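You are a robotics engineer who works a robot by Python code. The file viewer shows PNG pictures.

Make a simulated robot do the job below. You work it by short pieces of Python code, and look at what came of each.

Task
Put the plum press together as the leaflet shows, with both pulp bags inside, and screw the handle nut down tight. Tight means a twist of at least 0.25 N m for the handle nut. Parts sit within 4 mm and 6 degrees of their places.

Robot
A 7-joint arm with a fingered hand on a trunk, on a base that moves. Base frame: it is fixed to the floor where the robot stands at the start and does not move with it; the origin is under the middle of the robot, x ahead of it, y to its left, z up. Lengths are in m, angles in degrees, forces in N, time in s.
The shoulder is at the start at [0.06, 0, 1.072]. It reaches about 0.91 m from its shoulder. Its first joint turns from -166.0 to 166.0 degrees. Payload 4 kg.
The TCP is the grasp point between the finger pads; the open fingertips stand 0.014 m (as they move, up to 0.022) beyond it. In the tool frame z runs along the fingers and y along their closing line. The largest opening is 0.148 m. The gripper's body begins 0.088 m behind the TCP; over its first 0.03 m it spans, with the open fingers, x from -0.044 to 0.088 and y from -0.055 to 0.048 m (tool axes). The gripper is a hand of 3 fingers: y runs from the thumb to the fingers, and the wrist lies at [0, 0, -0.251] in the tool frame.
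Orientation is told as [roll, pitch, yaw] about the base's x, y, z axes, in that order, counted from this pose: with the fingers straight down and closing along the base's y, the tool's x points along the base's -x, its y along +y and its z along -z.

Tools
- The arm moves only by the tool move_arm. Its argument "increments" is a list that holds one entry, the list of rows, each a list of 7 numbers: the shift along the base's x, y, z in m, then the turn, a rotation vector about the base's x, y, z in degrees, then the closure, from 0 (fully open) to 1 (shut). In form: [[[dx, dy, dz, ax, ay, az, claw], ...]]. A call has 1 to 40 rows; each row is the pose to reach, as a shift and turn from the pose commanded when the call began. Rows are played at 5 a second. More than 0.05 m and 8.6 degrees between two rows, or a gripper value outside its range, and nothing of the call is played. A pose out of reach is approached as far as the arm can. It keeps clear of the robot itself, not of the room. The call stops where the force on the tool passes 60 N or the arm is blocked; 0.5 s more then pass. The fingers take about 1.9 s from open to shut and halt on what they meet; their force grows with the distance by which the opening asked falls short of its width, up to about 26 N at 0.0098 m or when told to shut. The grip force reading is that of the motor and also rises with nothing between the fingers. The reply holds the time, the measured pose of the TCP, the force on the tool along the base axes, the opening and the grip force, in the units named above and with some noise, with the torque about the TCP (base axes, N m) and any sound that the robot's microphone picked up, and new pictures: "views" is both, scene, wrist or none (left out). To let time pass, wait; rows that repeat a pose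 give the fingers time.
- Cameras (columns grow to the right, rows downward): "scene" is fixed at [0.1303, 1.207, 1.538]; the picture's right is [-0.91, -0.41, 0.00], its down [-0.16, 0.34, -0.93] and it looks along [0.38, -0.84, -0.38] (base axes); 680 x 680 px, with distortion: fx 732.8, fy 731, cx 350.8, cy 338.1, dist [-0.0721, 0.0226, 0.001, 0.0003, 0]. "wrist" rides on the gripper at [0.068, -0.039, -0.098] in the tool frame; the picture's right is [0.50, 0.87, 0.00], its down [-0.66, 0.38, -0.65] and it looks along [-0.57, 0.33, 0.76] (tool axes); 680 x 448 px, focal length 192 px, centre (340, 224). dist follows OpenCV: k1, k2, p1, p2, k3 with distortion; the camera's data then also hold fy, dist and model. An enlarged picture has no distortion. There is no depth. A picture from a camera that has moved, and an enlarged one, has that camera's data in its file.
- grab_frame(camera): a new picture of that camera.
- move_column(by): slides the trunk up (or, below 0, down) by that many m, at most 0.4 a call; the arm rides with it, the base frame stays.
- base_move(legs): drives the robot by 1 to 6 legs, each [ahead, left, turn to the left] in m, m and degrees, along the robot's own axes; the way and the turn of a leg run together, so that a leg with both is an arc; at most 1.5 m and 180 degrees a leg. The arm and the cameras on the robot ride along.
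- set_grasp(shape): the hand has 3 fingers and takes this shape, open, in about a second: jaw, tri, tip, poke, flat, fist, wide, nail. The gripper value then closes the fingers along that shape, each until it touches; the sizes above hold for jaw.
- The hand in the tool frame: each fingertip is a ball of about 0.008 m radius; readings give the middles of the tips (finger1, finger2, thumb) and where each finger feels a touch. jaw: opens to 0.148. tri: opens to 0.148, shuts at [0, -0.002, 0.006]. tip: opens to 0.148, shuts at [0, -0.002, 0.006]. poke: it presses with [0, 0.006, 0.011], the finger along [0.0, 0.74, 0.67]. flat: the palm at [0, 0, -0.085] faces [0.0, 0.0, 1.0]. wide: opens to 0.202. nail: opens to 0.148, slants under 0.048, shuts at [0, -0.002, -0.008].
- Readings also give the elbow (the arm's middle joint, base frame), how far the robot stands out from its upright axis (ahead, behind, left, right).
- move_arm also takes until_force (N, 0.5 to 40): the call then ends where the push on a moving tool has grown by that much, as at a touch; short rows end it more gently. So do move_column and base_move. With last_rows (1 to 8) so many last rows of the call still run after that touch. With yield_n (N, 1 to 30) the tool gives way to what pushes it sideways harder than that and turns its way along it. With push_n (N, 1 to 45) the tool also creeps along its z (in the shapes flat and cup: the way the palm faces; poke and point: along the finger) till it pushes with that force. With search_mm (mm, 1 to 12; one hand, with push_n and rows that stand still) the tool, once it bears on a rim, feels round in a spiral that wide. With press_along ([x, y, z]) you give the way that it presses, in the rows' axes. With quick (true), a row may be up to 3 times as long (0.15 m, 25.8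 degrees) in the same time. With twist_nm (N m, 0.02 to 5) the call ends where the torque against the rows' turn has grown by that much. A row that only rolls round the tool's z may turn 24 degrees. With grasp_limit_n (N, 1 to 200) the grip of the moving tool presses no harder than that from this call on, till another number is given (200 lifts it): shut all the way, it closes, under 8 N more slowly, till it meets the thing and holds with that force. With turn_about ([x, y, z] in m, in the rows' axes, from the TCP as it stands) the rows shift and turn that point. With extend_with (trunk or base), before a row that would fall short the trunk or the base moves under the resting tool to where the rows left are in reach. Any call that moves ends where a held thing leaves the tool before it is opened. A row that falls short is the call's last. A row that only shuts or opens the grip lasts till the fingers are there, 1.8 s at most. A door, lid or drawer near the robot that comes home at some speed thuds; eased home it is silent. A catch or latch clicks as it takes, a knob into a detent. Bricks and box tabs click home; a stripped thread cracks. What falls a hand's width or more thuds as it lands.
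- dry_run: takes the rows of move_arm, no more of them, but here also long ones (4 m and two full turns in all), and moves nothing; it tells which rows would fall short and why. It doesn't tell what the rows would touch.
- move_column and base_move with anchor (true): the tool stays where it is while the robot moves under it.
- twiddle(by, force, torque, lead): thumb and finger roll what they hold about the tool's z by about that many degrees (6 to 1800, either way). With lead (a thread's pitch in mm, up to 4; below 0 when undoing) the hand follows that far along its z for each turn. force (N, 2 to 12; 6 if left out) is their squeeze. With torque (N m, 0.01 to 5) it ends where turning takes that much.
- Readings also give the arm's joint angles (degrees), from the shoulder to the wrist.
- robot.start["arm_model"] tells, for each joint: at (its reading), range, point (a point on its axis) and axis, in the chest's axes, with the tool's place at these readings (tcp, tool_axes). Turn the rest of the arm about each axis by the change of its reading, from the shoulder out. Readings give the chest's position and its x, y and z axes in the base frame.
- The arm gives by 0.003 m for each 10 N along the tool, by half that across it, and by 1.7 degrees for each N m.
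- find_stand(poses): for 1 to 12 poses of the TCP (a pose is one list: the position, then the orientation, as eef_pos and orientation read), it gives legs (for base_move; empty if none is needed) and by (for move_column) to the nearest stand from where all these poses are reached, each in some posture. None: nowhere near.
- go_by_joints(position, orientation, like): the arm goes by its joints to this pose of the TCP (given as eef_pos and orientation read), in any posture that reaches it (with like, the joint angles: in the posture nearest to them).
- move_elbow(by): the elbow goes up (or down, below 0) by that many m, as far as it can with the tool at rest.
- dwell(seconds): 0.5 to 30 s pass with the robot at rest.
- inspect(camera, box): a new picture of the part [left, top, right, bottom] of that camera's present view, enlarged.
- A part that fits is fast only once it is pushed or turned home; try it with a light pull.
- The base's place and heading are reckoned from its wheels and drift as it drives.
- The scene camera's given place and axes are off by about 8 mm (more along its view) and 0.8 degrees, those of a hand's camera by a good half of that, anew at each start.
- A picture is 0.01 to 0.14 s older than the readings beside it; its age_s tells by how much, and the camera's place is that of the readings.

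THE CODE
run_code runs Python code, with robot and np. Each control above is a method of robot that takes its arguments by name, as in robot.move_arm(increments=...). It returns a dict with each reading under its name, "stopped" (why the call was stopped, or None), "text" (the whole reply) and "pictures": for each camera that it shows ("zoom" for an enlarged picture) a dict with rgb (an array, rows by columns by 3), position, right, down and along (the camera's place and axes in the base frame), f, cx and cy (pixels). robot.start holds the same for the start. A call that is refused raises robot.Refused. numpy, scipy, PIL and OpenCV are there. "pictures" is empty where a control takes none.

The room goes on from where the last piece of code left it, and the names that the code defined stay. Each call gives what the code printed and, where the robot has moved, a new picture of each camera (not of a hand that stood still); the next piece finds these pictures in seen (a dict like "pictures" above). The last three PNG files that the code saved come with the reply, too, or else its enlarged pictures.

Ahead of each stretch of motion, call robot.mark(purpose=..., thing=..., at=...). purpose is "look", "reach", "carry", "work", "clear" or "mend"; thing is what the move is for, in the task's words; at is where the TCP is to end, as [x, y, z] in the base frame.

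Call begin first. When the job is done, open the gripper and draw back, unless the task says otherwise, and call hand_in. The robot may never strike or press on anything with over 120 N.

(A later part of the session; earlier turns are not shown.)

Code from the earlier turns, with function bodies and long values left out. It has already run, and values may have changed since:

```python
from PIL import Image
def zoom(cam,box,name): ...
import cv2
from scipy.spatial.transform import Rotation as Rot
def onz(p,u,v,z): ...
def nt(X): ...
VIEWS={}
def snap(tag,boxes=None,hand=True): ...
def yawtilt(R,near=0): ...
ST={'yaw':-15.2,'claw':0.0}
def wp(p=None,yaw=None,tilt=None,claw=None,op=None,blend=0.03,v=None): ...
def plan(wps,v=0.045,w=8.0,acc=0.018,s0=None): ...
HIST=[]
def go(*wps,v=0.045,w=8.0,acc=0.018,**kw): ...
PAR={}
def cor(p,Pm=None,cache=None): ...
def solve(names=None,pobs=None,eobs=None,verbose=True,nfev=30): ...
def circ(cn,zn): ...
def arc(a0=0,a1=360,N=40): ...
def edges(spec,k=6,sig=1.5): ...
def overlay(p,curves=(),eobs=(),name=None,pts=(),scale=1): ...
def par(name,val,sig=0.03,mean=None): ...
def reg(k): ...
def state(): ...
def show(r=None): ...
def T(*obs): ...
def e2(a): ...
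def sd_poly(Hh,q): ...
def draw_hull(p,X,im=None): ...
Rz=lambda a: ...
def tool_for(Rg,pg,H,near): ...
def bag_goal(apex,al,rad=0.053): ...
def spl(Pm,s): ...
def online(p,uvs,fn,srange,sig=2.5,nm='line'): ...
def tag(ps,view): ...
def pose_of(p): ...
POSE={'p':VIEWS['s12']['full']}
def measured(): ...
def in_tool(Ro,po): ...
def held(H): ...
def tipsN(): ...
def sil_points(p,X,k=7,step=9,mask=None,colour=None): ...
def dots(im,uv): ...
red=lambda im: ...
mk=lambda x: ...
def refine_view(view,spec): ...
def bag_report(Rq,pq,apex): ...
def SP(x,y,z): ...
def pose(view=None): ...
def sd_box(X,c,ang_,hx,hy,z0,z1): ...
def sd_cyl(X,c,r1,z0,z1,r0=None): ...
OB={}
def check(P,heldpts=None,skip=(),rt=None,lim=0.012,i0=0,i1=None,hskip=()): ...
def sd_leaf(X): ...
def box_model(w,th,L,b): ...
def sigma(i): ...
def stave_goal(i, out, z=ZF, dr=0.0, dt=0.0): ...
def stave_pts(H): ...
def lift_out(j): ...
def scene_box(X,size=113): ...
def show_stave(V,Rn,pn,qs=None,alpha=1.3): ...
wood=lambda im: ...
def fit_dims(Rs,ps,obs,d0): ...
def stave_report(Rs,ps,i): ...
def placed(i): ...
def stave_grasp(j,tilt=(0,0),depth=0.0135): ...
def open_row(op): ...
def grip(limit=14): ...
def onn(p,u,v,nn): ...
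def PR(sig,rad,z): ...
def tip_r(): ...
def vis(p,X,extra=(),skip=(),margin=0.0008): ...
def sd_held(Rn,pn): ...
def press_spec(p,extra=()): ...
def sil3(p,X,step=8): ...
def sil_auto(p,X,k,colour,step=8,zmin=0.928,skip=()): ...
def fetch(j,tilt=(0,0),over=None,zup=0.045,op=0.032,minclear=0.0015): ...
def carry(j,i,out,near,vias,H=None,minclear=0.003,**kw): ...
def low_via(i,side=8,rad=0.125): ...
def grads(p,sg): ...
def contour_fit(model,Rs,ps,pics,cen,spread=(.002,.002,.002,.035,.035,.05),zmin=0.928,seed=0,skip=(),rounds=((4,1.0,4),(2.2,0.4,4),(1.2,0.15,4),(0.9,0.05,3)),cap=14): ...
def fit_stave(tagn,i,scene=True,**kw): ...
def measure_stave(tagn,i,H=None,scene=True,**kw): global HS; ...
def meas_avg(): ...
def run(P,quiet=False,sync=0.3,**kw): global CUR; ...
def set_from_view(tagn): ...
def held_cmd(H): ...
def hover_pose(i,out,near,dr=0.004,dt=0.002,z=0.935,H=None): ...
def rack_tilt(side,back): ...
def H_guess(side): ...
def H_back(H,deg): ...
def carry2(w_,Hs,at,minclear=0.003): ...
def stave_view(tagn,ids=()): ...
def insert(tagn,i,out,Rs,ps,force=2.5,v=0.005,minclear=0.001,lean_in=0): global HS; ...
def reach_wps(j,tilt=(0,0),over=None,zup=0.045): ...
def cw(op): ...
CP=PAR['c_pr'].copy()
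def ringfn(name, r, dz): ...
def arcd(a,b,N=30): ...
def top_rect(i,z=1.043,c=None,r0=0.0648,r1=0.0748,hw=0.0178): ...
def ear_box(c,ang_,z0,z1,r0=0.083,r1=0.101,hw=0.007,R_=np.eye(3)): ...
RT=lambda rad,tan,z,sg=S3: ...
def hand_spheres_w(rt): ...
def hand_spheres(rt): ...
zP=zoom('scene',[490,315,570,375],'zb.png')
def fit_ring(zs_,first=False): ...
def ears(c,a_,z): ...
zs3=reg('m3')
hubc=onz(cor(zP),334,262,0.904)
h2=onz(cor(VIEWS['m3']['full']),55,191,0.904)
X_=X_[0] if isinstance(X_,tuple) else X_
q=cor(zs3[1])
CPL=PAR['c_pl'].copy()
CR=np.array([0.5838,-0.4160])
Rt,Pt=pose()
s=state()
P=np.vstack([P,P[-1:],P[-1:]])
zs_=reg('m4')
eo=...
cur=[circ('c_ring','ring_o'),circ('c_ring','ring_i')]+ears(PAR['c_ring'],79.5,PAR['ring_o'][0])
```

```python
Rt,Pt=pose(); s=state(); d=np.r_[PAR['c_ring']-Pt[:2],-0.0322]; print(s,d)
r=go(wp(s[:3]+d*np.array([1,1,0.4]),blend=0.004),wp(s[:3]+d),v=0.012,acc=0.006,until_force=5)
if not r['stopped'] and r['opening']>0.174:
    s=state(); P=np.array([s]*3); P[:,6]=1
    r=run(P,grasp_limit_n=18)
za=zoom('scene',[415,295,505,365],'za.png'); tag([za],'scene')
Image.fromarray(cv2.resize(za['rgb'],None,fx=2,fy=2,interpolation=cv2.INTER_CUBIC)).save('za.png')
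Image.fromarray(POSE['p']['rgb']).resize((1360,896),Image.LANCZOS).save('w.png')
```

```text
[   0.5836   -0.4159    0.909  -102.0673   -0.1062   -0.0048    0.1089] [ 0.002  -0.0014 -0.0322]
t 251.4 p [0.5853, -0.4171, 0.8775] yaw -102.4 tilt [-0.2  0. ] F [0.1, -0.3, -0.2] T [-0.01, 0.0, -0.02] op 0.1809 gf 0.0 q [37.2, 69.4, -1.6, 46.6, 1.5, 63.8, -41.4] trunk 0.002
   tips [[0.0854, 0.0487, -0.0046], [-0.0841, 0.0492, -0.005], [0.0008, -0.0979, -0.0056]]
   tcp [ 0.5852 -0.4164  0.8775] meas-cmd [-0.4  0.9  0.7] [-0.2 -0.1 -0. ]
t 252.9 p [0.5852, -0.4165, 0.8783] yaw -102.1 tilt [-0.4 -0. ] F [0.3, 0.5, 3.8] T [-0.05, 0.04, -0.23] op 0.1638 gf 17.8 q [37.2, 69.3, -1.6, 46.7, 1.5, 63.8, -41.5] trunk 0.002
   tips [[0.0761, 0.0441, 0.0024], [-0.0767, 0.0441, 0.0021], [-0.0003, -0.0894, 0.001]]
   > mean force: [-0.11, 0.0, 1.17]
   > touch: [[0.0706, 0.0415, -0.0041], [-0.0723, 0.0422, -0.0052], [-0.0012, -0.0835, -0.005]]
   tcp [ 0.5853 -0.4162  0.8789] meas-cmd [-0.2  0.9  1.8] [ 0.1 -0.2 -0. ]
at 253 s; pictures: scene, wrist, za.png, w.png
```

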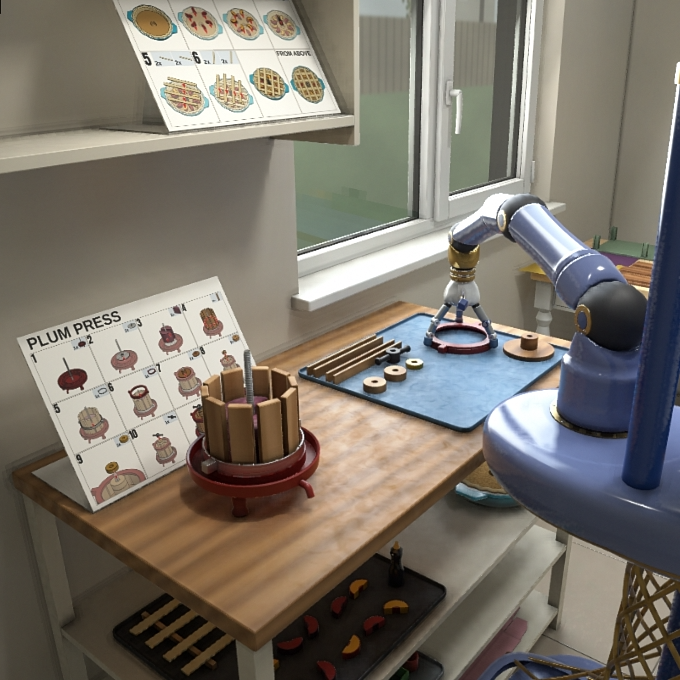

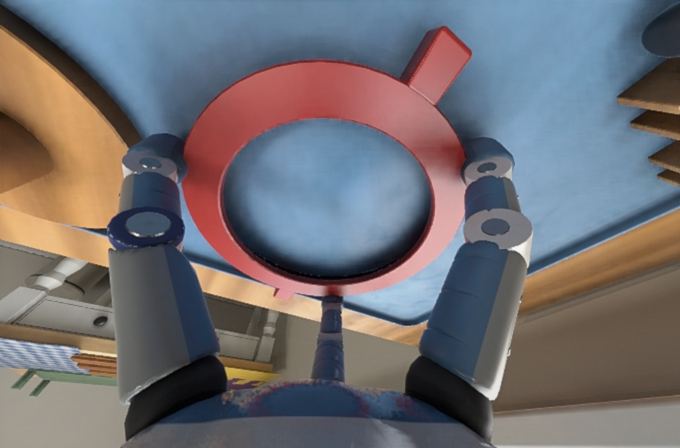

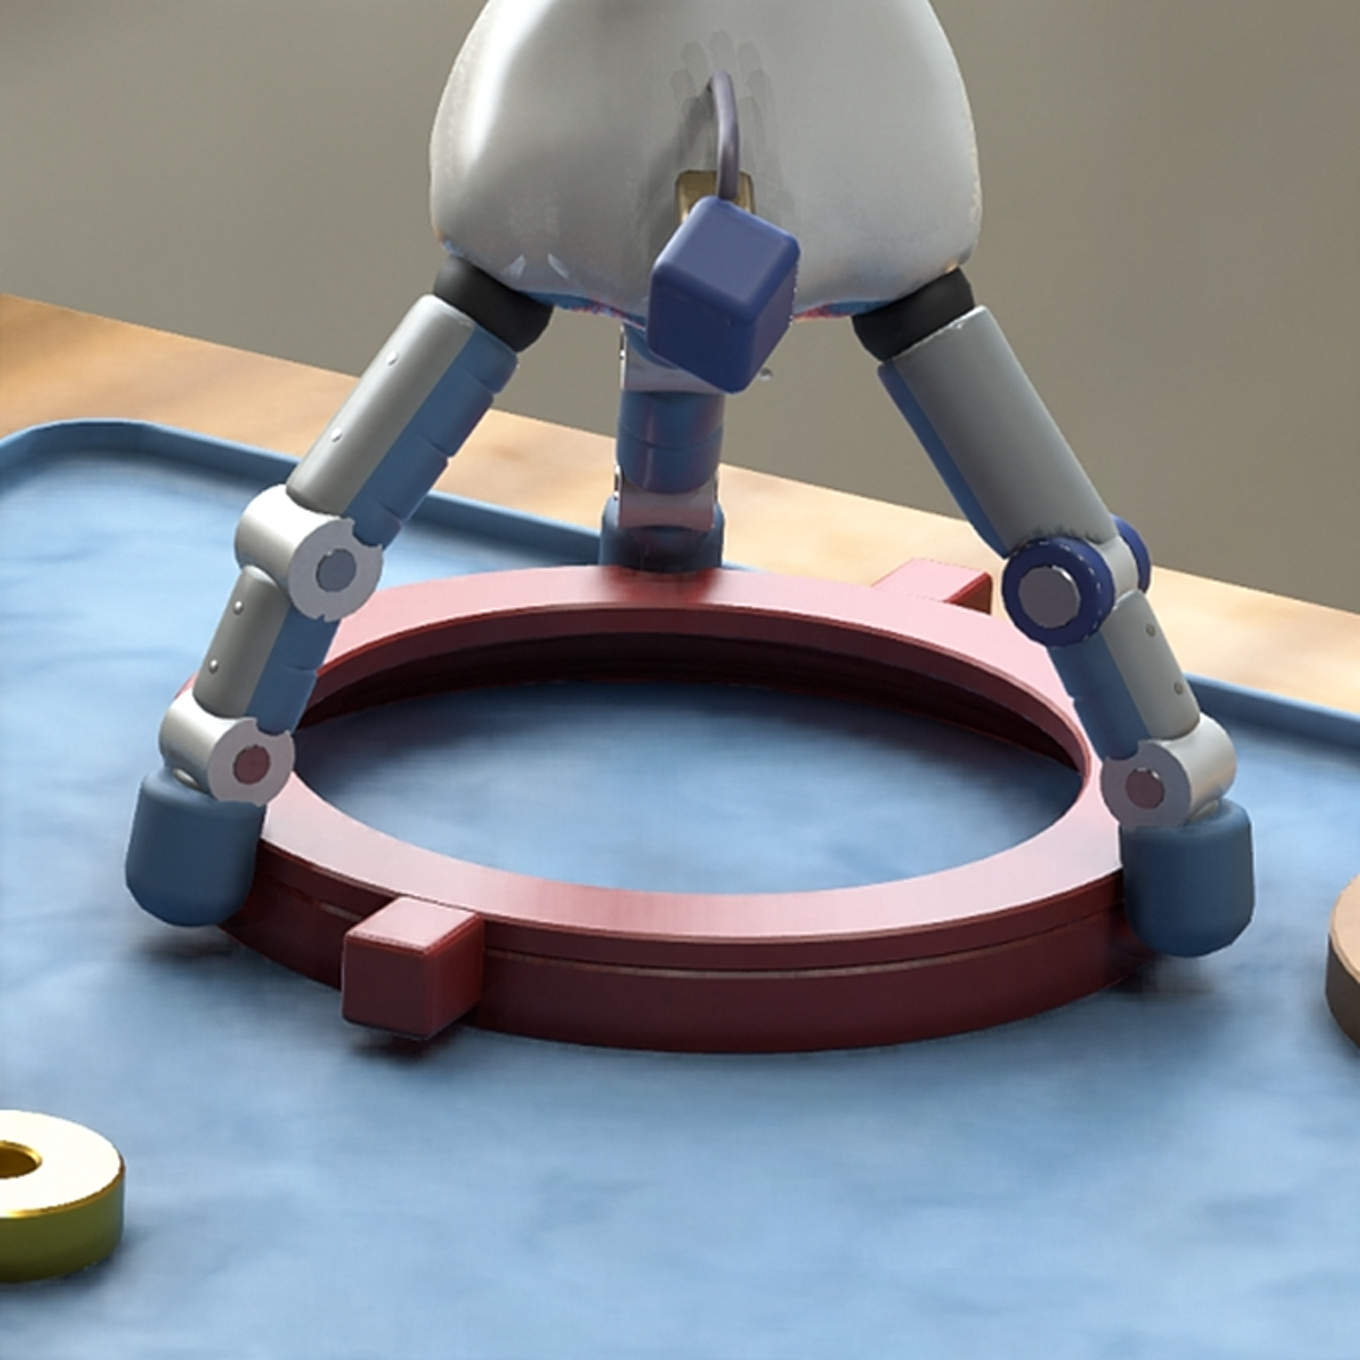

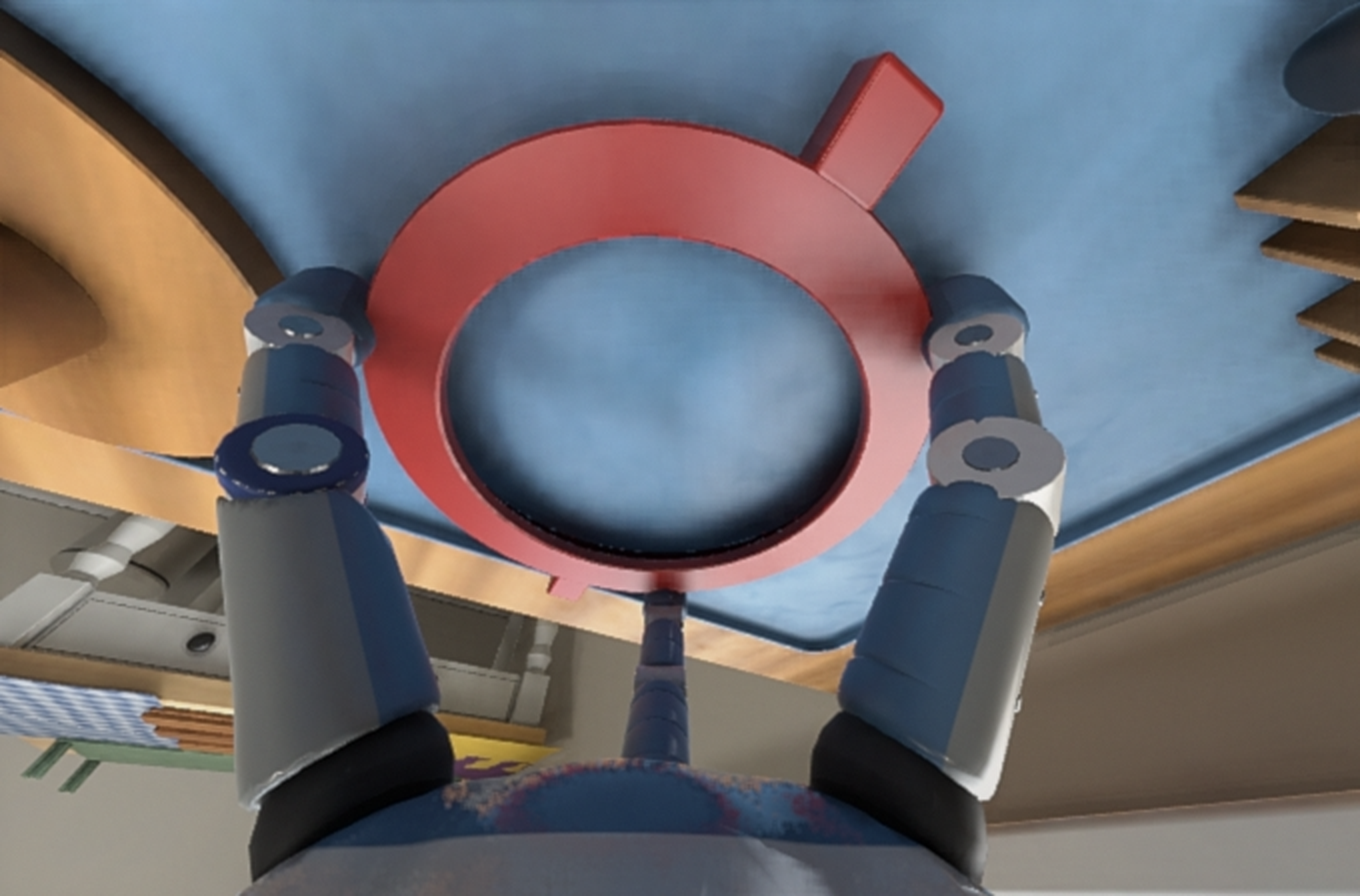

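```python
robot.mark(purpose='carry',thing='top ring',at=[float(CP[0]),float(CP[1]),1.046])
s=state(); P=np.array([s]*6); P[:,2]+=np.array([0.0012,0.0025,0.0038,0.005,0.005,0.005])
r=run(P)
za=zoom('scene',[415,295,505,365],'za.png'); tag([za],'scene')
Image.fromarray(cv2.resize(za['rgb'],None,fx=2,fy=2,interpolation=cv2.INTER_CUBIC)).save('za.png')
Image.fromarray(POSE['p']['rgb']).resize((1360,896),Image.LANCZOS).save('w.png')
```

```text
t 254.2 p [0.5864, -0.4159, 0.8786] yaw -101.7 tilt [-0.3  0.1] F [0.3, 0.0, -5.4] T [-0.04, 0.0, 0.01] op 0.1636 gf 18.1 q [37.2, 69.1, -1.6, 46.6, 1.5, 64.0, -41.7] trunk 0.002
   tips [[0.076, 0.0427, 0.002], [-0.0768, 0.0446, 0.0022], [-0.0003, -0.0894, 0.001]]
   > mean force: [0.29, 0.42, -4.51]
   > touch: [[0.0705, 0.0399, -0.0033], [-0.0716, 0.0413, -0.0028], [-0.0005, -0.0851, -0.0047]]
   tcp [ 0.5859 -0.4163  0.8791] meas-cmd [ 0.4  0.8 -2.9] [ 0.2 -0.2 -0.1]
at 254 s; pictures: scene, wrist, za.png, w.png
```

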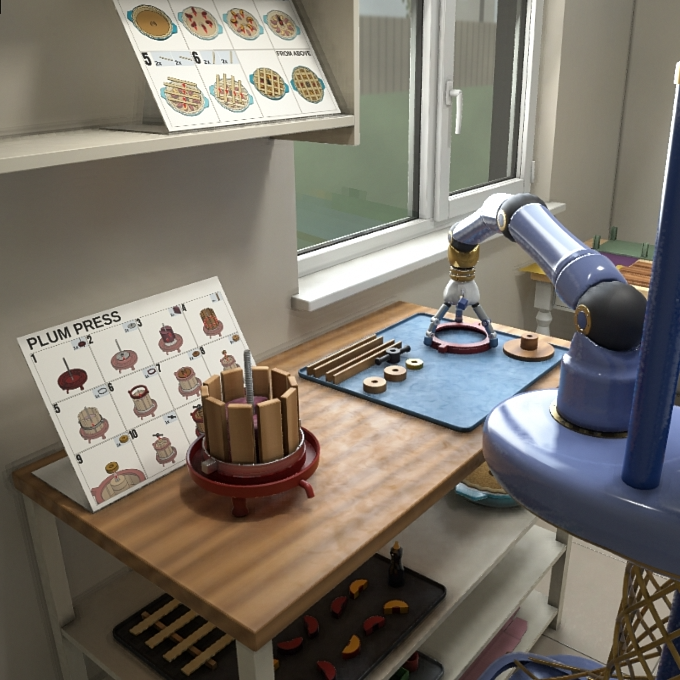

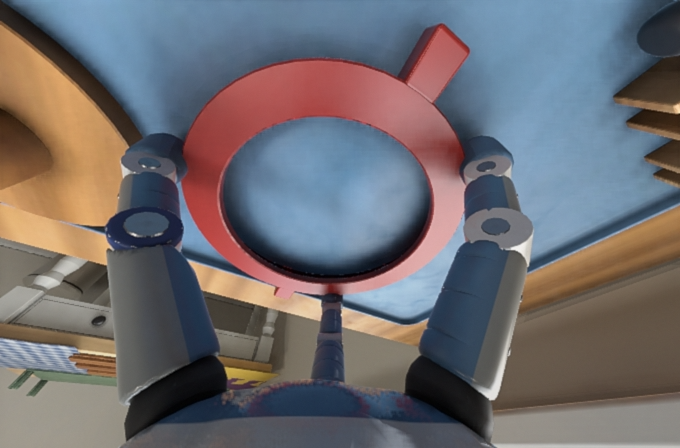

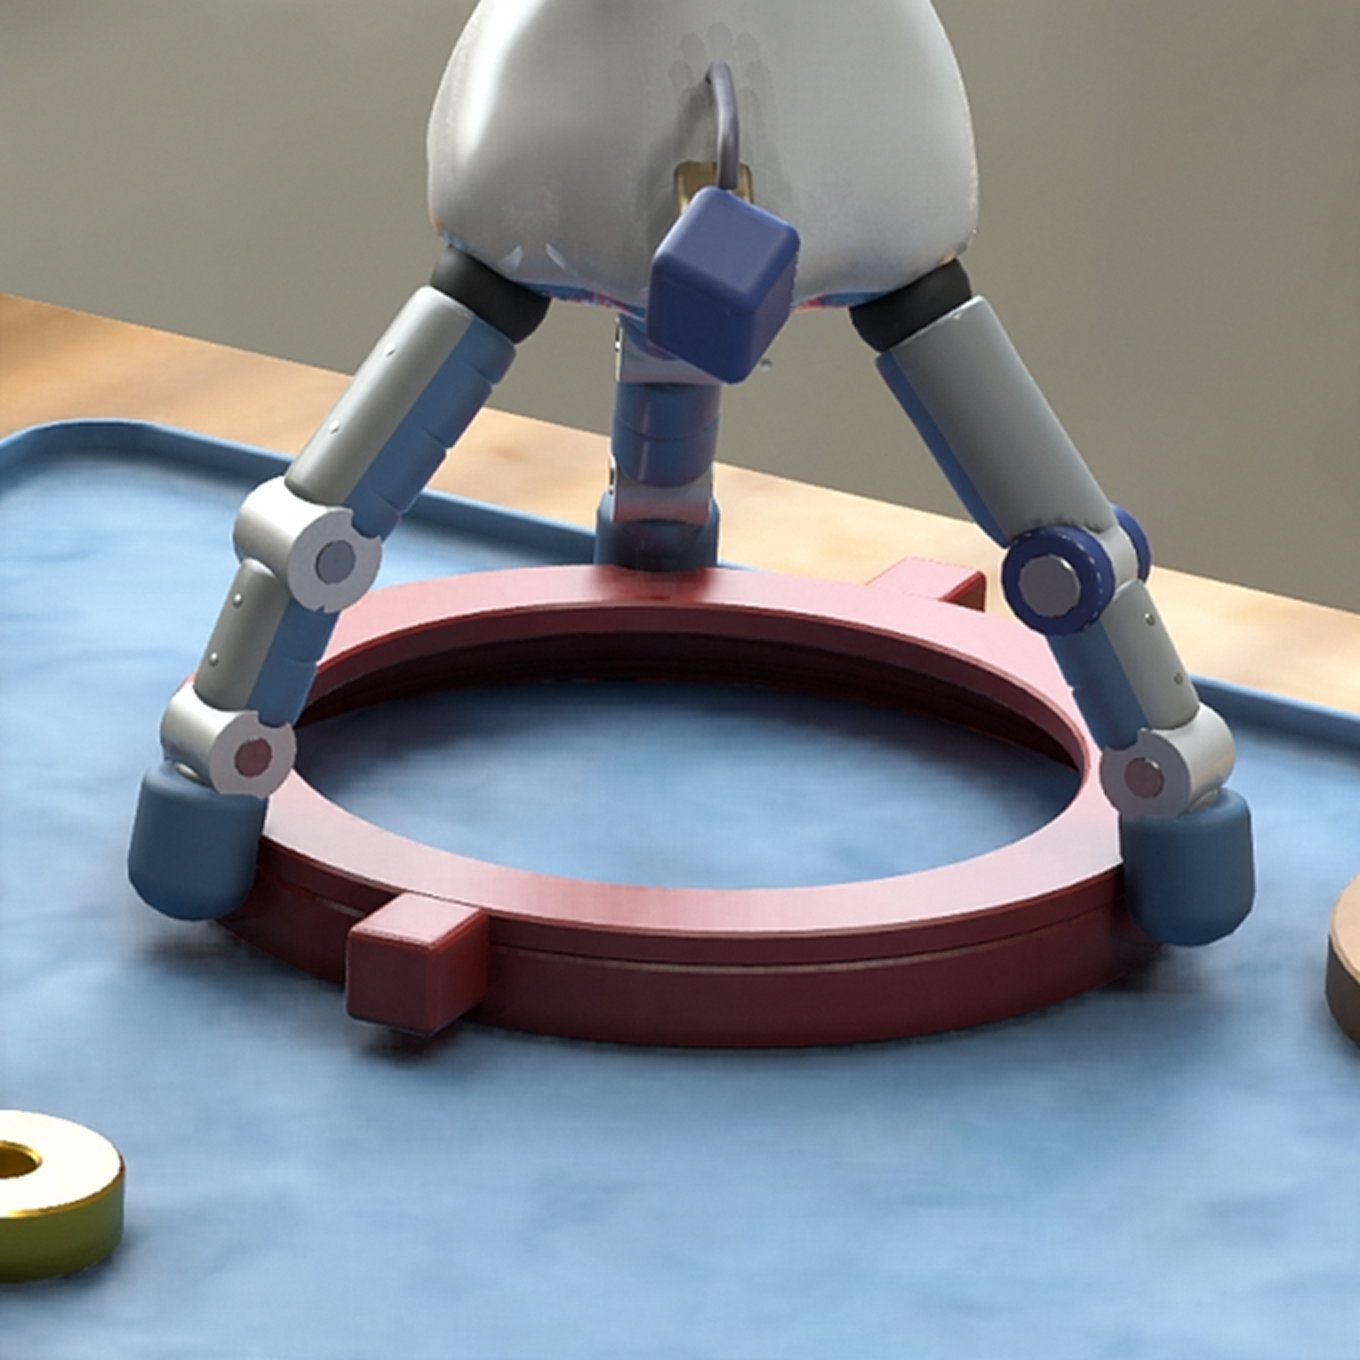

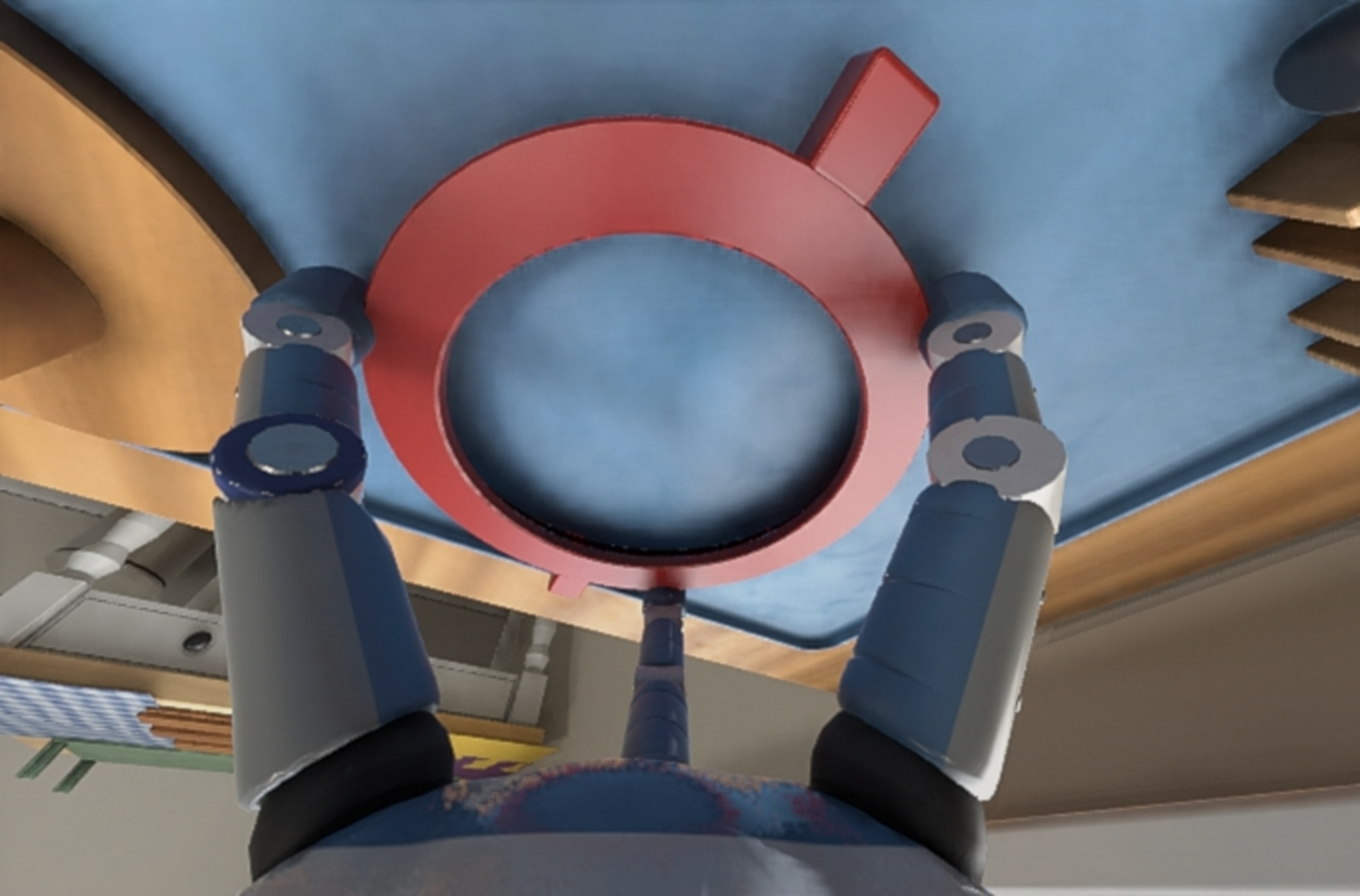

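```python
def gw():
    g=robot.grab_frame(camera='wrist'); p=g['pictures']['wrist']; return p,g.get('clock',None),g['text'][:60]
CRP=[]
CRP.append(gw())
s=state(); P=np.array([s]*3); P[:,2]+=np.array([0.0015,0.003,0.004])
r=run(P); CRP.append((POSE['p'],r['clock'],''))
r2=robot.dwell(seconds=2); show(r2); CRP.append(gw())
def ring_in_tool(p,x0=None):
    p=dict(p); tag([p],'tmpv'); PAR['v_tmpv']=np.zeros(6); Rt,Pt=pose_of(p); yw,_=yawtilt(Rt,ST['yaw']); cam=yw+210
    par('rp',np.r_[Pt+Rt@(np.array([0,0,-0.004]) if x0 is None else x0),0,0],0.05); PAR['rpd']=np.array([0.0648,0.0832])
    for k in (5,3):
        eo=edges([(p,ringfn('rp',('rpd',0),0),arcd(cam-110,cam+110,70),'i'),(p,ringfn('rp',('rpd',1),0),np.r_[arcd(cam-15,cam+45,25),arcd(cam+75,cam+140,25),arcd(cam+195,cam+255,25),arcd(cam-50,cam-42,3)],'o')],k); solve(['rp'],[],eo,verbose=False)
    a=PAR['rp']; R_=Rot.from_rotvec([a[3],a[4],0]).as_matrix(); c=Rt.T@(a[:3]-Pt); nz=Rt.T@R_[:,2]
    zs=[c[2]-(nz[:2]@(0.083*e2(an)-c[:2]))/nz[2] for an in (30,150,270)]
    return c,np.array(zs)
for p,t_,tx in CRP: c_,z_=ring_in_tool(p); print(t_,np.round(c_*1000,2),np.round(z_*1000,2),tx)
```

```text
t 255.0 p [0.5867, -0.4171, 0.883] yaw -101.9 tilt [-0.3 -0. ] F [-0.7, 1.4, -4.6] T [-0.03, 0.01, -0.02] op 0.1629 gf 18.4 q [37.2, 68.9, -1.6, 46.5, 1.4, 64.4, -41.7] trunk 0.002
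   tips [[0.0763, 0.0438, 0.0015], [-0.0768, 0.0446, 0.0022], [-0.0003, -0.0894, 0.001]]
   > touch: [[0.0713, 0.0406, -0.0029], [-0.0714, 0.0415, -0.0013], [-0.001, -0.0839, -0.0044]]
   tcp [ 0.5866 -0.4163  0.8832] meas-cmd [ 1.1  0.7 -2.9] [ 0.3 -0.2  0. ]
t 257.0 p [0.5867, -0.4172, 0.8831] yaw -101.8 tilt [-0.3 -0. ] F [-0.7, 1.1, -3.9] T [-0.11, -0.01, -0.06] op 0.1623 gf 17.8 q [37.1, 68.8, -1.6, 46.6, 1.4, 64.2, -41.6] trunk 0.002
   tips [[0.0763, 0.0438, 0.0015], [-0.0768, 0.0446, 0.0022], [-0.0003, -0.0894, 0.001]]
   > mean force: [-0.08, 1.42, -4.5]
   > touch: [[0.072, 0.0408, -0.0033], [-0.0719, 0.0407, -0.0003], [-0.001, -0.0841, -0.0046]]
None [ 0.1  -0.68 -4.99] [-5.21 -4.17 -5.56] taken
255.0 [-0.16 -0.43 -3.83] [-5.23 -0.68 -5.58] 
None [-0.13 -0.46 -3.52] [-5.09 -0.3  -5.18] taken
at 257 s; pictures: scene, wrist
```

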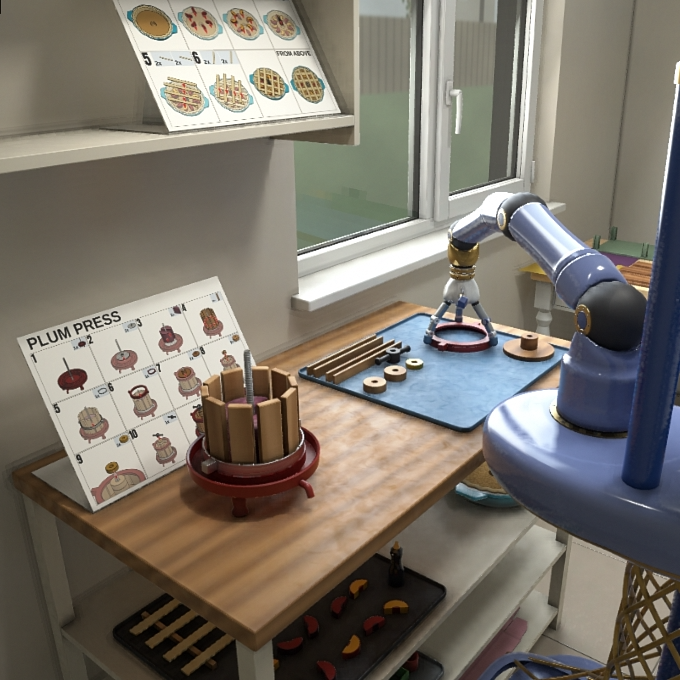

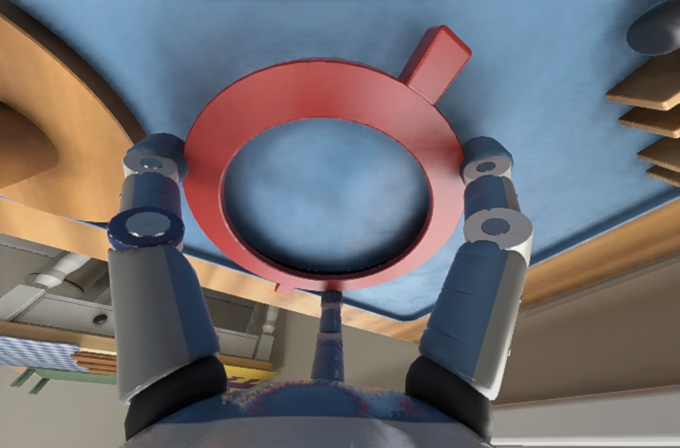

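```python
for i,h_ in enumerate(HIST):
    if h_['grip_force']>2 and (i<40 or i>len(HIST)-14):
        mf=[l for l in h_['text'].split('\n') if l.startswith('mean force')]
        print(i,h_['clock'],'z',h_['eef_pos'][2],'op',h_['opening'],'gf',h_['grip_force'],'F',h_['wrist_force'],'T',h_['torque'],mf, (h_['stopped'] or '')[:30])
print([k for k in robot.start.keys()])
print(robot.start['text'][:3000])
```

```text
3 10.1 z 0.8834 op 0.0166 gf 3.4 F [1.3, 0.7, 2.1] T [-0.02, -0.05, -0.03] [] 
4 13.7 z 1.1354 op 0.0196 gf 6.9 F [0.3, 0.4, -1.3] T [0.01, 0.01, 0.0] [] 
5 16.6 z 1.074 op 0.0188 gf 6.7 F [-0.6, -0.4, -0.8] T [0.02, 0.0, -0.03] [] 
6 18.4 z 1.0464 op 0.02 gf 3.4 F [0.7, 1.0, 2.6] T [-0.04, 0.06, -0.01] [] 
7 20.4 z 1.0123 op 0.0186 gf 4.1 F [-0.5, 0.3, -0.3] T [0.0, 0.03, -0.01] [] stopped in row 6: the held thi
12 37.6 z 0.9397 op 0.0464 gf 15.2 F [-1.2, 0.6, 1.2] T [0.02, 0.2, -0.01] ['mean force: [0.71, 0.93, 2.39]'] 
13 42.4 z 1.0198 op 0.0461 gf 15.2 F [-0.1, 0.1, -1.9] T [0.0, -0.02, 0.0] [] 
14 44.2 z 0.9974 op 0.0464 gf 15.2 F [-0.5, 0.2, -3.6] T [0.02, -0.01, 0.02] [] stopped in row 7: the force on
15 45.8 z 0.9896 op 0.0459 gf 15.2 F [-0.1, 1.0, -0.4] T [-0.01, 0.02, -0.03] [] stopped in row 5: the force on
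20 59.8 z 0.9398 op 0.057 gf 11.8 F [0.0, 0.1, -0.4] T [0.02, -0.03, 0.0] ['mean force: [-0.32, -0.51, 0.04]'] 
21 68.0 z 1.0153 op 0.0549 gf 12.3 F [0.3, -0.1, -3.8] T [-0.03, -0.02, -0.02] [] 
22 69.8 z 0.9926 op 0.0549 gf 12.1 F [0.4, -1.1, -0.6] T [-0.03, -0.06, 0.0] [] stopped in row 6: the force on
25 79.4 z 0.9865 op 0.0144 gf 14.0 F [-0.5, -0.2, 0.1] T [-0.02, 0.03, 0.02] ['mean force: [0.16, -0.06, 0.2]'] 
26 82.7 z 1.0539 op 0.0142 gf 13.4 F [0.6, -0.2, -1.4] T [-0.02, 0.0, 0.04] [] 
27 84.9 z 1.03 op 0.0143 gf 13.9 F [0.7, -0.3, -0.6] T [-0.02, -0.05, 0.01] [] stopped in row 7: the force on
30 91.9 z 0.9848 op 0.014 gf 14.0 F [-0.3, 0.5, 0.1] T [0.03, 0.02, 0.01] ['mean force: [-0.14, 0.04, 0.18]'] 
31 96.6 z 1.0575 op 0.0129 gf 13.9 F [-0.1, 0.7, 0.2] T [0.0, -0.01, -0.04] [] 
32 98.7 z 1.0268 op 0.0133 gf 13.6 F [0.7, 0.1, -0.4] T [-0.03, 0.01, 0.01] [] stopped in row 7: the force on
35 106.3 z 0.9857 op 0.0135 gf 13.7 F [-0.5, 0.0, 0.6] T [0.02, 0.03, -0.01] ['mean force: [-0.1, 0.1, 0.08]'] 
36 110.0 z 1.0538 op 0.0124 gf 13.8 F [-0.2, 0.0, -0.4] T [0.01, 0.0, 0.0] [] 
37 112.0 z 1.0267 op 0.0125 gf 14.1 F [-0.4, -0.7, 2.2] T [0.05, 0.01, 0.0] [] stopped in row 6: the force on
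80 228.4 z 1.0289 op 0.1606 gf 16.3 F [1.1, 0.0, -2.8] T [0.01, -0.02, -0.02] [] 
86 241.1 z 0.8806 op 0.1625 gf 21.7 F [1.0, 0.6, 2.6] T [-0.02, 0.02, -0.12] ['mean force: [0.31, 0.08, 1.54]'] 
90 252.9 z 0.8783 op 0.1638 gf 17.8 F [0.3, 0.5, 3.8] T [-0.05, 0.04, -0.23] ['mean force: [-0.11, 0.0, 1.17]'] 
91 254.2 z 0.8786 op 0.1636 gf 18.1 F [0.3, 0.0, -5.4] T [-0.04, 0.0, 0.01] ['mean force: [0.29, 0.42, -4.51]'] 
92 255.0 z 0.883 op 0.1629 gf 18.4 F [-0.7, 1.4, -4.6] T [-0.03, 0.01, -0.02] [] 
['stopped', 'text', 'clock', 'eef_pos', 'orientation', 'wrist_force', 'torque', 'opening', 'grip_force', 'shape', 'fingertips', 'joint angles', 'elbow', 'trunk travel left (down, up)', 'robot x, y, heading', 'stands out', 'chest position', 'chest axes', 'pictures', 'arm_model']
clock: 0.0
eef_pos: [0.2539, -0.2252, 1.1652]
orientation: [-0.1, 0.0, 0.0]
wrist_force: [-0.9, 0.3, -0.2]
torque: [0.02, 0.03, 0.0]
opening: 0.1475
grip_force: 0.1
shape: jaw
fingertips: [[0.0704, 0.0414, 0.0062], [-0.0713, 0.0408, 0.0057], [-0.0001, -0.0823, 0.0058]]
joint angles: [9.1, -13.6, -32.3, 106.2, -7.2, 85.4, -130.1]
elbow: [0.0092, -0.0145, 1.4059]
trunk travel left (down, up): [-0.507, 0.083]
robot x, y, heading: [-0.0014, 0.001, 0.1]
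stands out: [0.337, 0.285, 0.325, 0.315]
chest position: [-0.0011, -0.0003, 1.0704]
chest axes: [[1.0, 0.0, 0.0], [0.0, 1.0, 0.0], [0.0, 0.0, 1.0]]
at 257 s; pictures: none, as the robot has not moved
```

```python
robot.mark(purpose='mend',thing='top ring',at=[0.589,-0.405,0.876])
s=state(); P=np.array([s]*8); f_=np.array([0.15,0.45,0.8,1,1,1,1,1])[:,None]; P[:,:2]+=f_*e2(75.4)*0.012
r=run(P); CRP.append((POSE['p'],r['clock'],''))
Ts=[r['torque']];Fs=[]
for k in range(3):
    r2=robot.dwell(seconds=0.5); Ts.append(r2['torque']); Fs.append([l for l in r2['text'].split('\n') if l.startswith(('mean force','touch'))])
CRP.append(gw()); print(np.mean(Ts,0),Ts); print(Fs)
za=zoom('scene',[415,295,505,365],'za.png'); tag([za],'scene')
Image.fromarray(cv2.resize(za['rgb'],None,fx=2,fy=2,interpolation=cv2.INTER_CUBIC)).save('za.png')
for p,t_,tx in CRP[-3:]: c_,z_=ring_in_tool(p); print(t_,np.round(c_*1000,2),np.round(z_*1000,2),np.round(PAR['rp'],4))
```

```text
t 258.7 p [0.5898, -0.4063, 0.8847] yaw -101.8 tilt [-0.4 -0. ] F [-0.5, -0.4, -4.2] T [-0.1, -0.01, -0.04] op 0.1623 gf 18.0 q [36.2, 66.7, -1.6, 50.6, 1.4, 62.3, -40.9] trunk 0.002
   tips [[0.0764, 0.0433, 0.0022], [-0.0762, 0.0423, 0.0023], [-0.0003, -0.0894, 0.001]]
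   > mean force: [-0.17, -0.09, -4.37]
   > touch: [[0.0708, 0.0396, -0.0033], [-0.0736, 0.0407, 0.0023], [-0.0015, -0.0841, -0.0047]]
   tcp [ 0.5893 -0.4059  0.885 ] meas-cmd [ 0.8 -0.5 -1.1] [ 0.3 -0.3 -0. ]
[-0.11  -0.025 -0.005] [[-0.1, -0.01, -0.04], [-0.11, -0.03, 0.01], [-0.12, -0.04, 0.02], [-0.11, -0.02, -0.01]]
[['mean force: [-0.39, -0.14, -4.26]', 'touch: [[0.0702, 0.0406, -0.0032], [-0.0731, 0.041, 0.0017], [-0.0008, -0.0836, -0.0041]]'], ['mean force: [-0.18, -0.05, -4.1]', 'touch: [[0.0711, 0.0404, -0.0033], [-0.0733, 0.0411, 0.0022], [-0.0004, -0.0837, -0.0037]]'], ['mean force: [-0.38, -0.05, -3.76]', 'touch: [[0.0706, 0.0398, -0.003], [-0.0734, 0.0406, 0.0013], [-0.0007, -0.0835, -0.0044]]']]
None [-0.13 -0.46 -3.52] [-5.09 -0.3  -5.18] [ 0.586  -0.4156  0.887   0.0295  0.0128]
258.7 [-0.01 -0.54 -3.04] [-5.85  2.14 -5.36] [ 0.5882 -0.4055  0.8883  0.0533  0.0152]
None [-0.02 -0.49 -2.92] [-5.76  2.25 -5.21] [ 0.5882 -0.4054  0.8883  0.0528  0.0148]
at 260 s; pictures: scene, wrist, za.png
```

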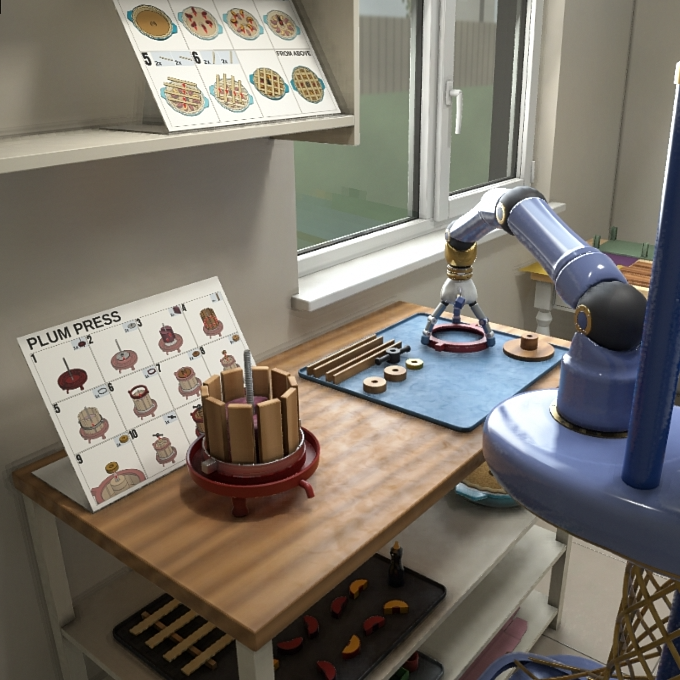

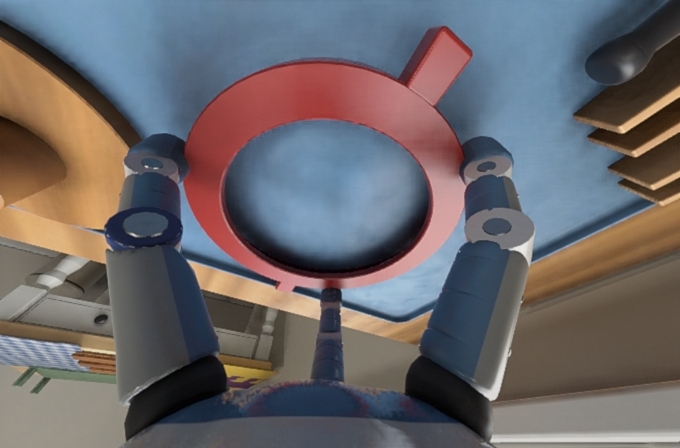

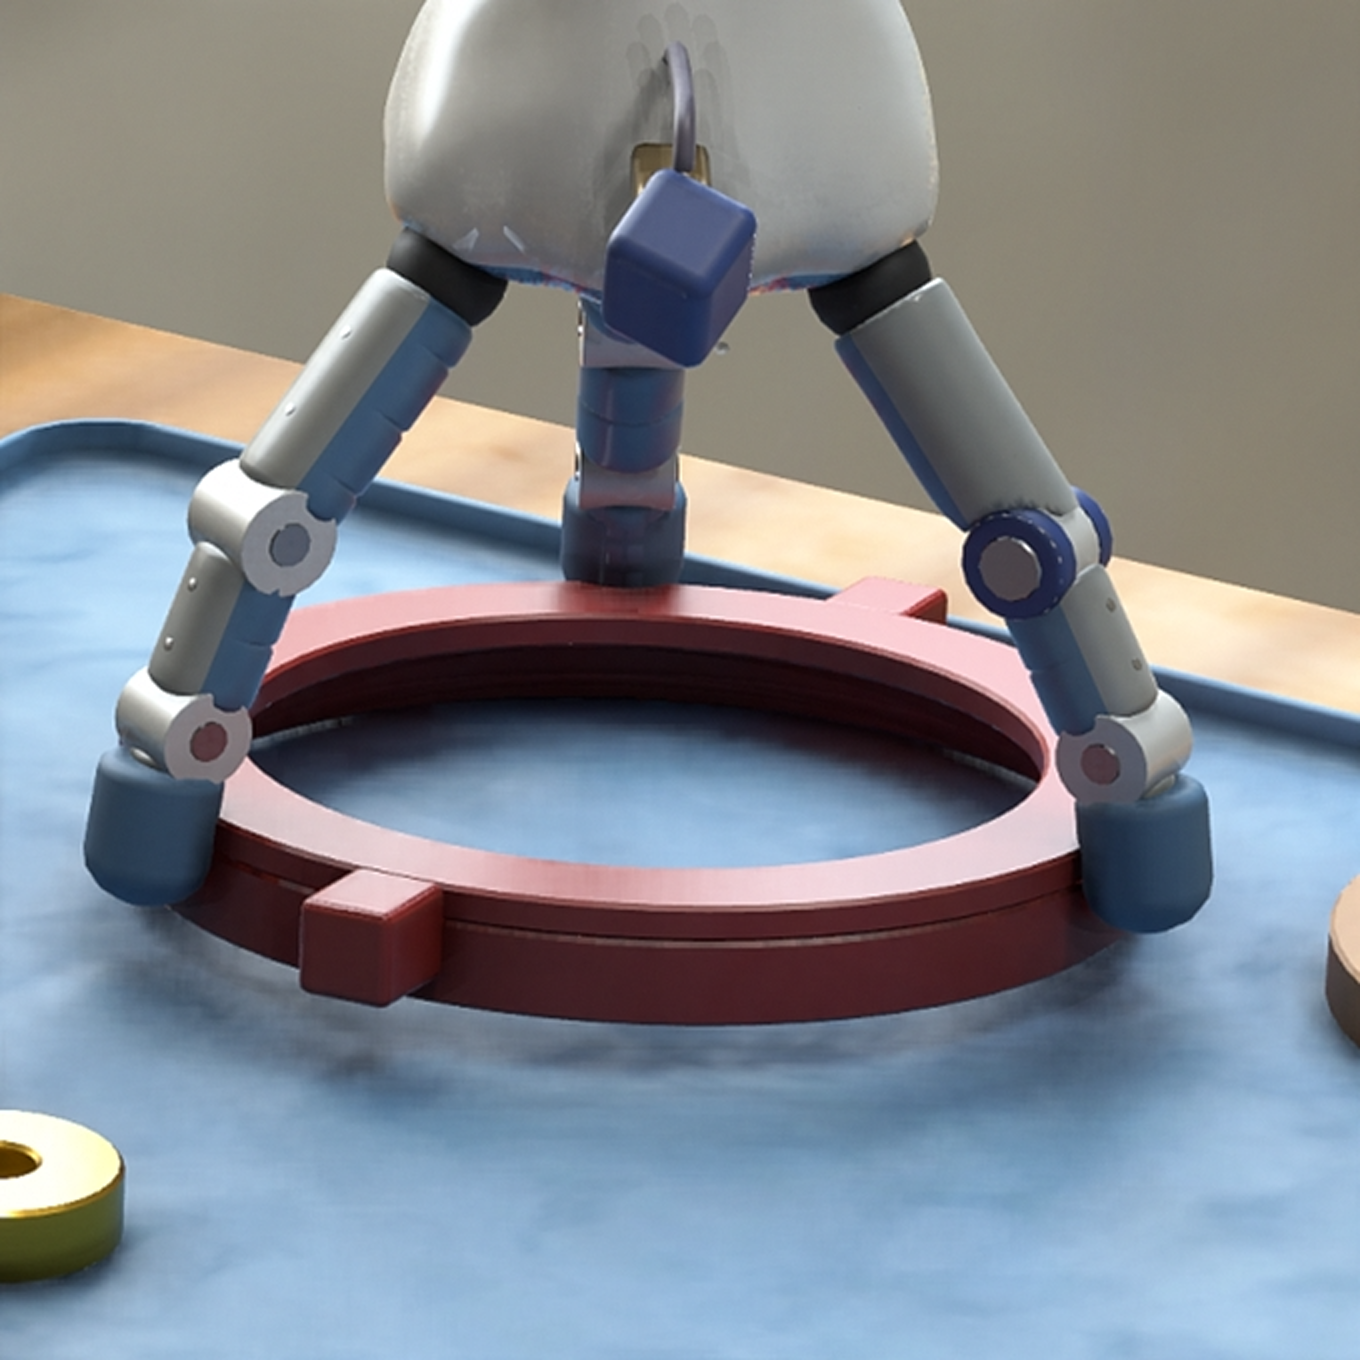

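```python
def rd(r):
    return dict(z=r['eef_pos'][2],F=[l[12:] for l in r['text'].split('\n') if l.startswith('mean force')],T=r['torque'],touch=[l[7:] for l in r['text'].split('\n') if l.startswith('touch')],tips=r['fingertips'],op=r['opening'],gf=r['grip_force'],st=r['stopped'])
for k in range(4):
    s=state(); P=np.array([s]*4); P[:,2]-=np.array([0.001,0.002,0.002,0.002])
    r=run(P,quiet=True); CRP.append((POSE['p'],r['clock'],'')); print(round(state()[2],4),rd(r))
    if r['wrist_force'][2]>14: break
for p,t_,tx in CRP[-4:]: c_,z_=ring_in_tool(p); print(t_,np.round(c_*1000,2),np.round(z_*1000,2),np.round(PAR['rp'],4))
```

```text
0.884 {'z': 0.8848, 'F': ['[-0.04, -0.22, -1.74]'], 'T': [-0.24, -0.03, 0.02], 'touch': ['[[0.0708, 0.0401, -0.0027], [-0.0727, 0.0411, 0.0013], [-0.0012, -0.0848, -0.0037]]'], 'tips': [[0.0764, 0.0433, 0.0022], [-0.0776, 0.0434, 0.0015], [-0.0003, -0.0876, 0.0022]], 'op': 0.1611, 'gf': 18.1, 'st': None}
0.882 {'z': 0.884, 'F': ['[0.17, -0.04, 0.28]'], 'T': [-0.45, -0.05, 0.02], 'touch': ['[[0.0707, 0.0398, -0.003], [-0.0719, 0.0406, 0.0016], [-0.0003, -0.0849, -0.004]]'], 'tips': [[0.0764, 0.0433, 0.0022], [-0.0776, 0.0434, 0.0015], [-0.0003, -0.0876, 0.0022]], 'op': 0.1611, 'gf': 17.8, 'st': None}
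0.88 {'z': 0.8835, 'F': ['[-0.94, 2.11, 2.78]'], 'T': [-0.63, -0.04, -0.07], 'touch': ['[[0.0713, 0.0393, -0.003], [-0.0728, 0.0416, 0.0], [-0.0003, -0.0838, -0.0035]]'], 'tips': [[0.0764, 0.0433, 0.0022], [-0.0776, 0.0434, 0.0015], [0.0003, -0.0892, 0.0014]], 'op': 0.1612, 'gf': 18.1, 'st': None}
0.878 {'z': 0.882, 'F': ['[-1.51, 3.08, 4.59]'], 'T': [-0.8, -0.13, -0.1], 'touch': ['[[0.0709, 0.0394, -0.0031], [-0.073, 0.0416, -0.0003], [-0.0012, -0.0828, -0.0038]]'], 'tips': [[0.0764, 0.0433, 0.0022], [-0.0776, 0.0434, 0.0015], [0.0003, -0.0892, 0.0014]], 'op': 0.1612, 'gf': 18.4, 'st': None}
261.1 [ 0.09 -0.2  -3.08] [-5.83  1.73 -5.1 ] [ 0.5878 -0.4044  0.8875  0.0434  0.0103]
262.0 [-0.16 -0.1  -3.1 ] [-5.36  0.98 -4.95] [ 0.5886 -0.4053  0.8872  0.0277  0.0088]
262.9 [-0.13 -0.06 -3.23] [-5.03  0.43 -5.09] [ 0.5896 -0.4052  0.8839  0.0238  0.0093]
263.8 [-0.09 -0.01 -3.44] [-5.06 -0.19 -5.07] [ 0.5885 -0.405   0.8858  0.0132  0.0048]
at 264 s; pictures: scene, wrist
```

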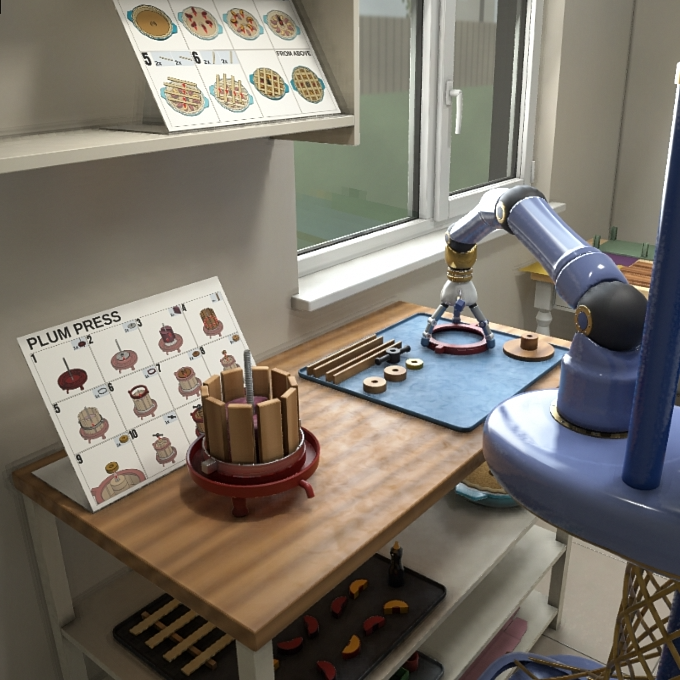

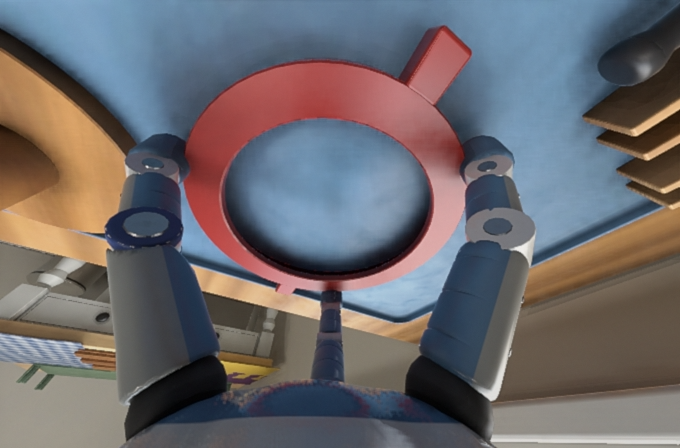

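```python
s=state(); P=np.array([s]); P[0,6]=cw(0.177)
r=run(P)
V=snap('m5',[[170,20,340,190],[320,20,490,190],[170,140,340,310],[320,140,490,310]]); zs_=reg('m5'); par('v_m5',np.zeros(6),1e-5)
RH=np.array([0,0,-0.006]); PAR['rpd']=np.array([0.0648,0.0832]); eo,RH=fit_ring(zs_)
c_,z_=ring_in_tool(POSE['p']); print(np.round(c_*1000,2),np.round(z_*1000,2),np.round(PAR['rp'],4))
ims=[overlay(p,[ringfn('rp',('rpd',0),0),ringfn('rp',('rpd',1),0)]+ears(PAR['rp'][:2],79.8,PAR['rp'][2]),eo) for p in zs_]
Image.fromarray(np.vstack([np.hstack(ims[:2]),np.hstack(ims[2:])])).save('a.png')
za=zoom('scene',[415,295,505,365],'za.png'); tag([za],'scene'); print(state())
```

```text
t 266.3 p [0.5907, -0.4065, 0.8821] yaw -102.1 tilt [-2.6 -0.5] F [-1.0, -0.9, 0.6] T [-0.01, -0.06, 0.04] op 0.1771 gf 0.2 q [35.6, 65.4, -2.2, 54.0, 1.0, 58.4, -40.1] trunk 0.002
   tips [[0.0833, 0.0482, -0.0025], [-0.0821, 0.0484, -0.0036], [0.0001, -0.0972, -0.0041]]
   > mean force: [-0.15, 0.2, -0.95]
   tcp [ 0.5901 -0.4066  0.8822] meas-cmd [ 1.6 -1.2  4.2] [-0.  -2.3 -0.5]
cost 103.6 n 153
  rp [ 0.5903 -0.4069  0.8848 -0.      0.0056] +- [0.0001 0.     0.0001 0.0017 0.0013]
in tool [-0.0001  0.0008 -0.0024] world off [ 0.0007 -0.0001  0.0024] [-0.0009  0.3228]
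[-0.18  0.47 -2.1 ] [-4.09  1.71 -3.96] [ 0.59   -0.4069  0.8844  0.0009  0.005 ]
[   0.5885   -0.4054    0.878  -102.1254   -0.13     -0.0172    0.1238]
at 266 s; pictures: scene, wrist, a.png, za.png
```

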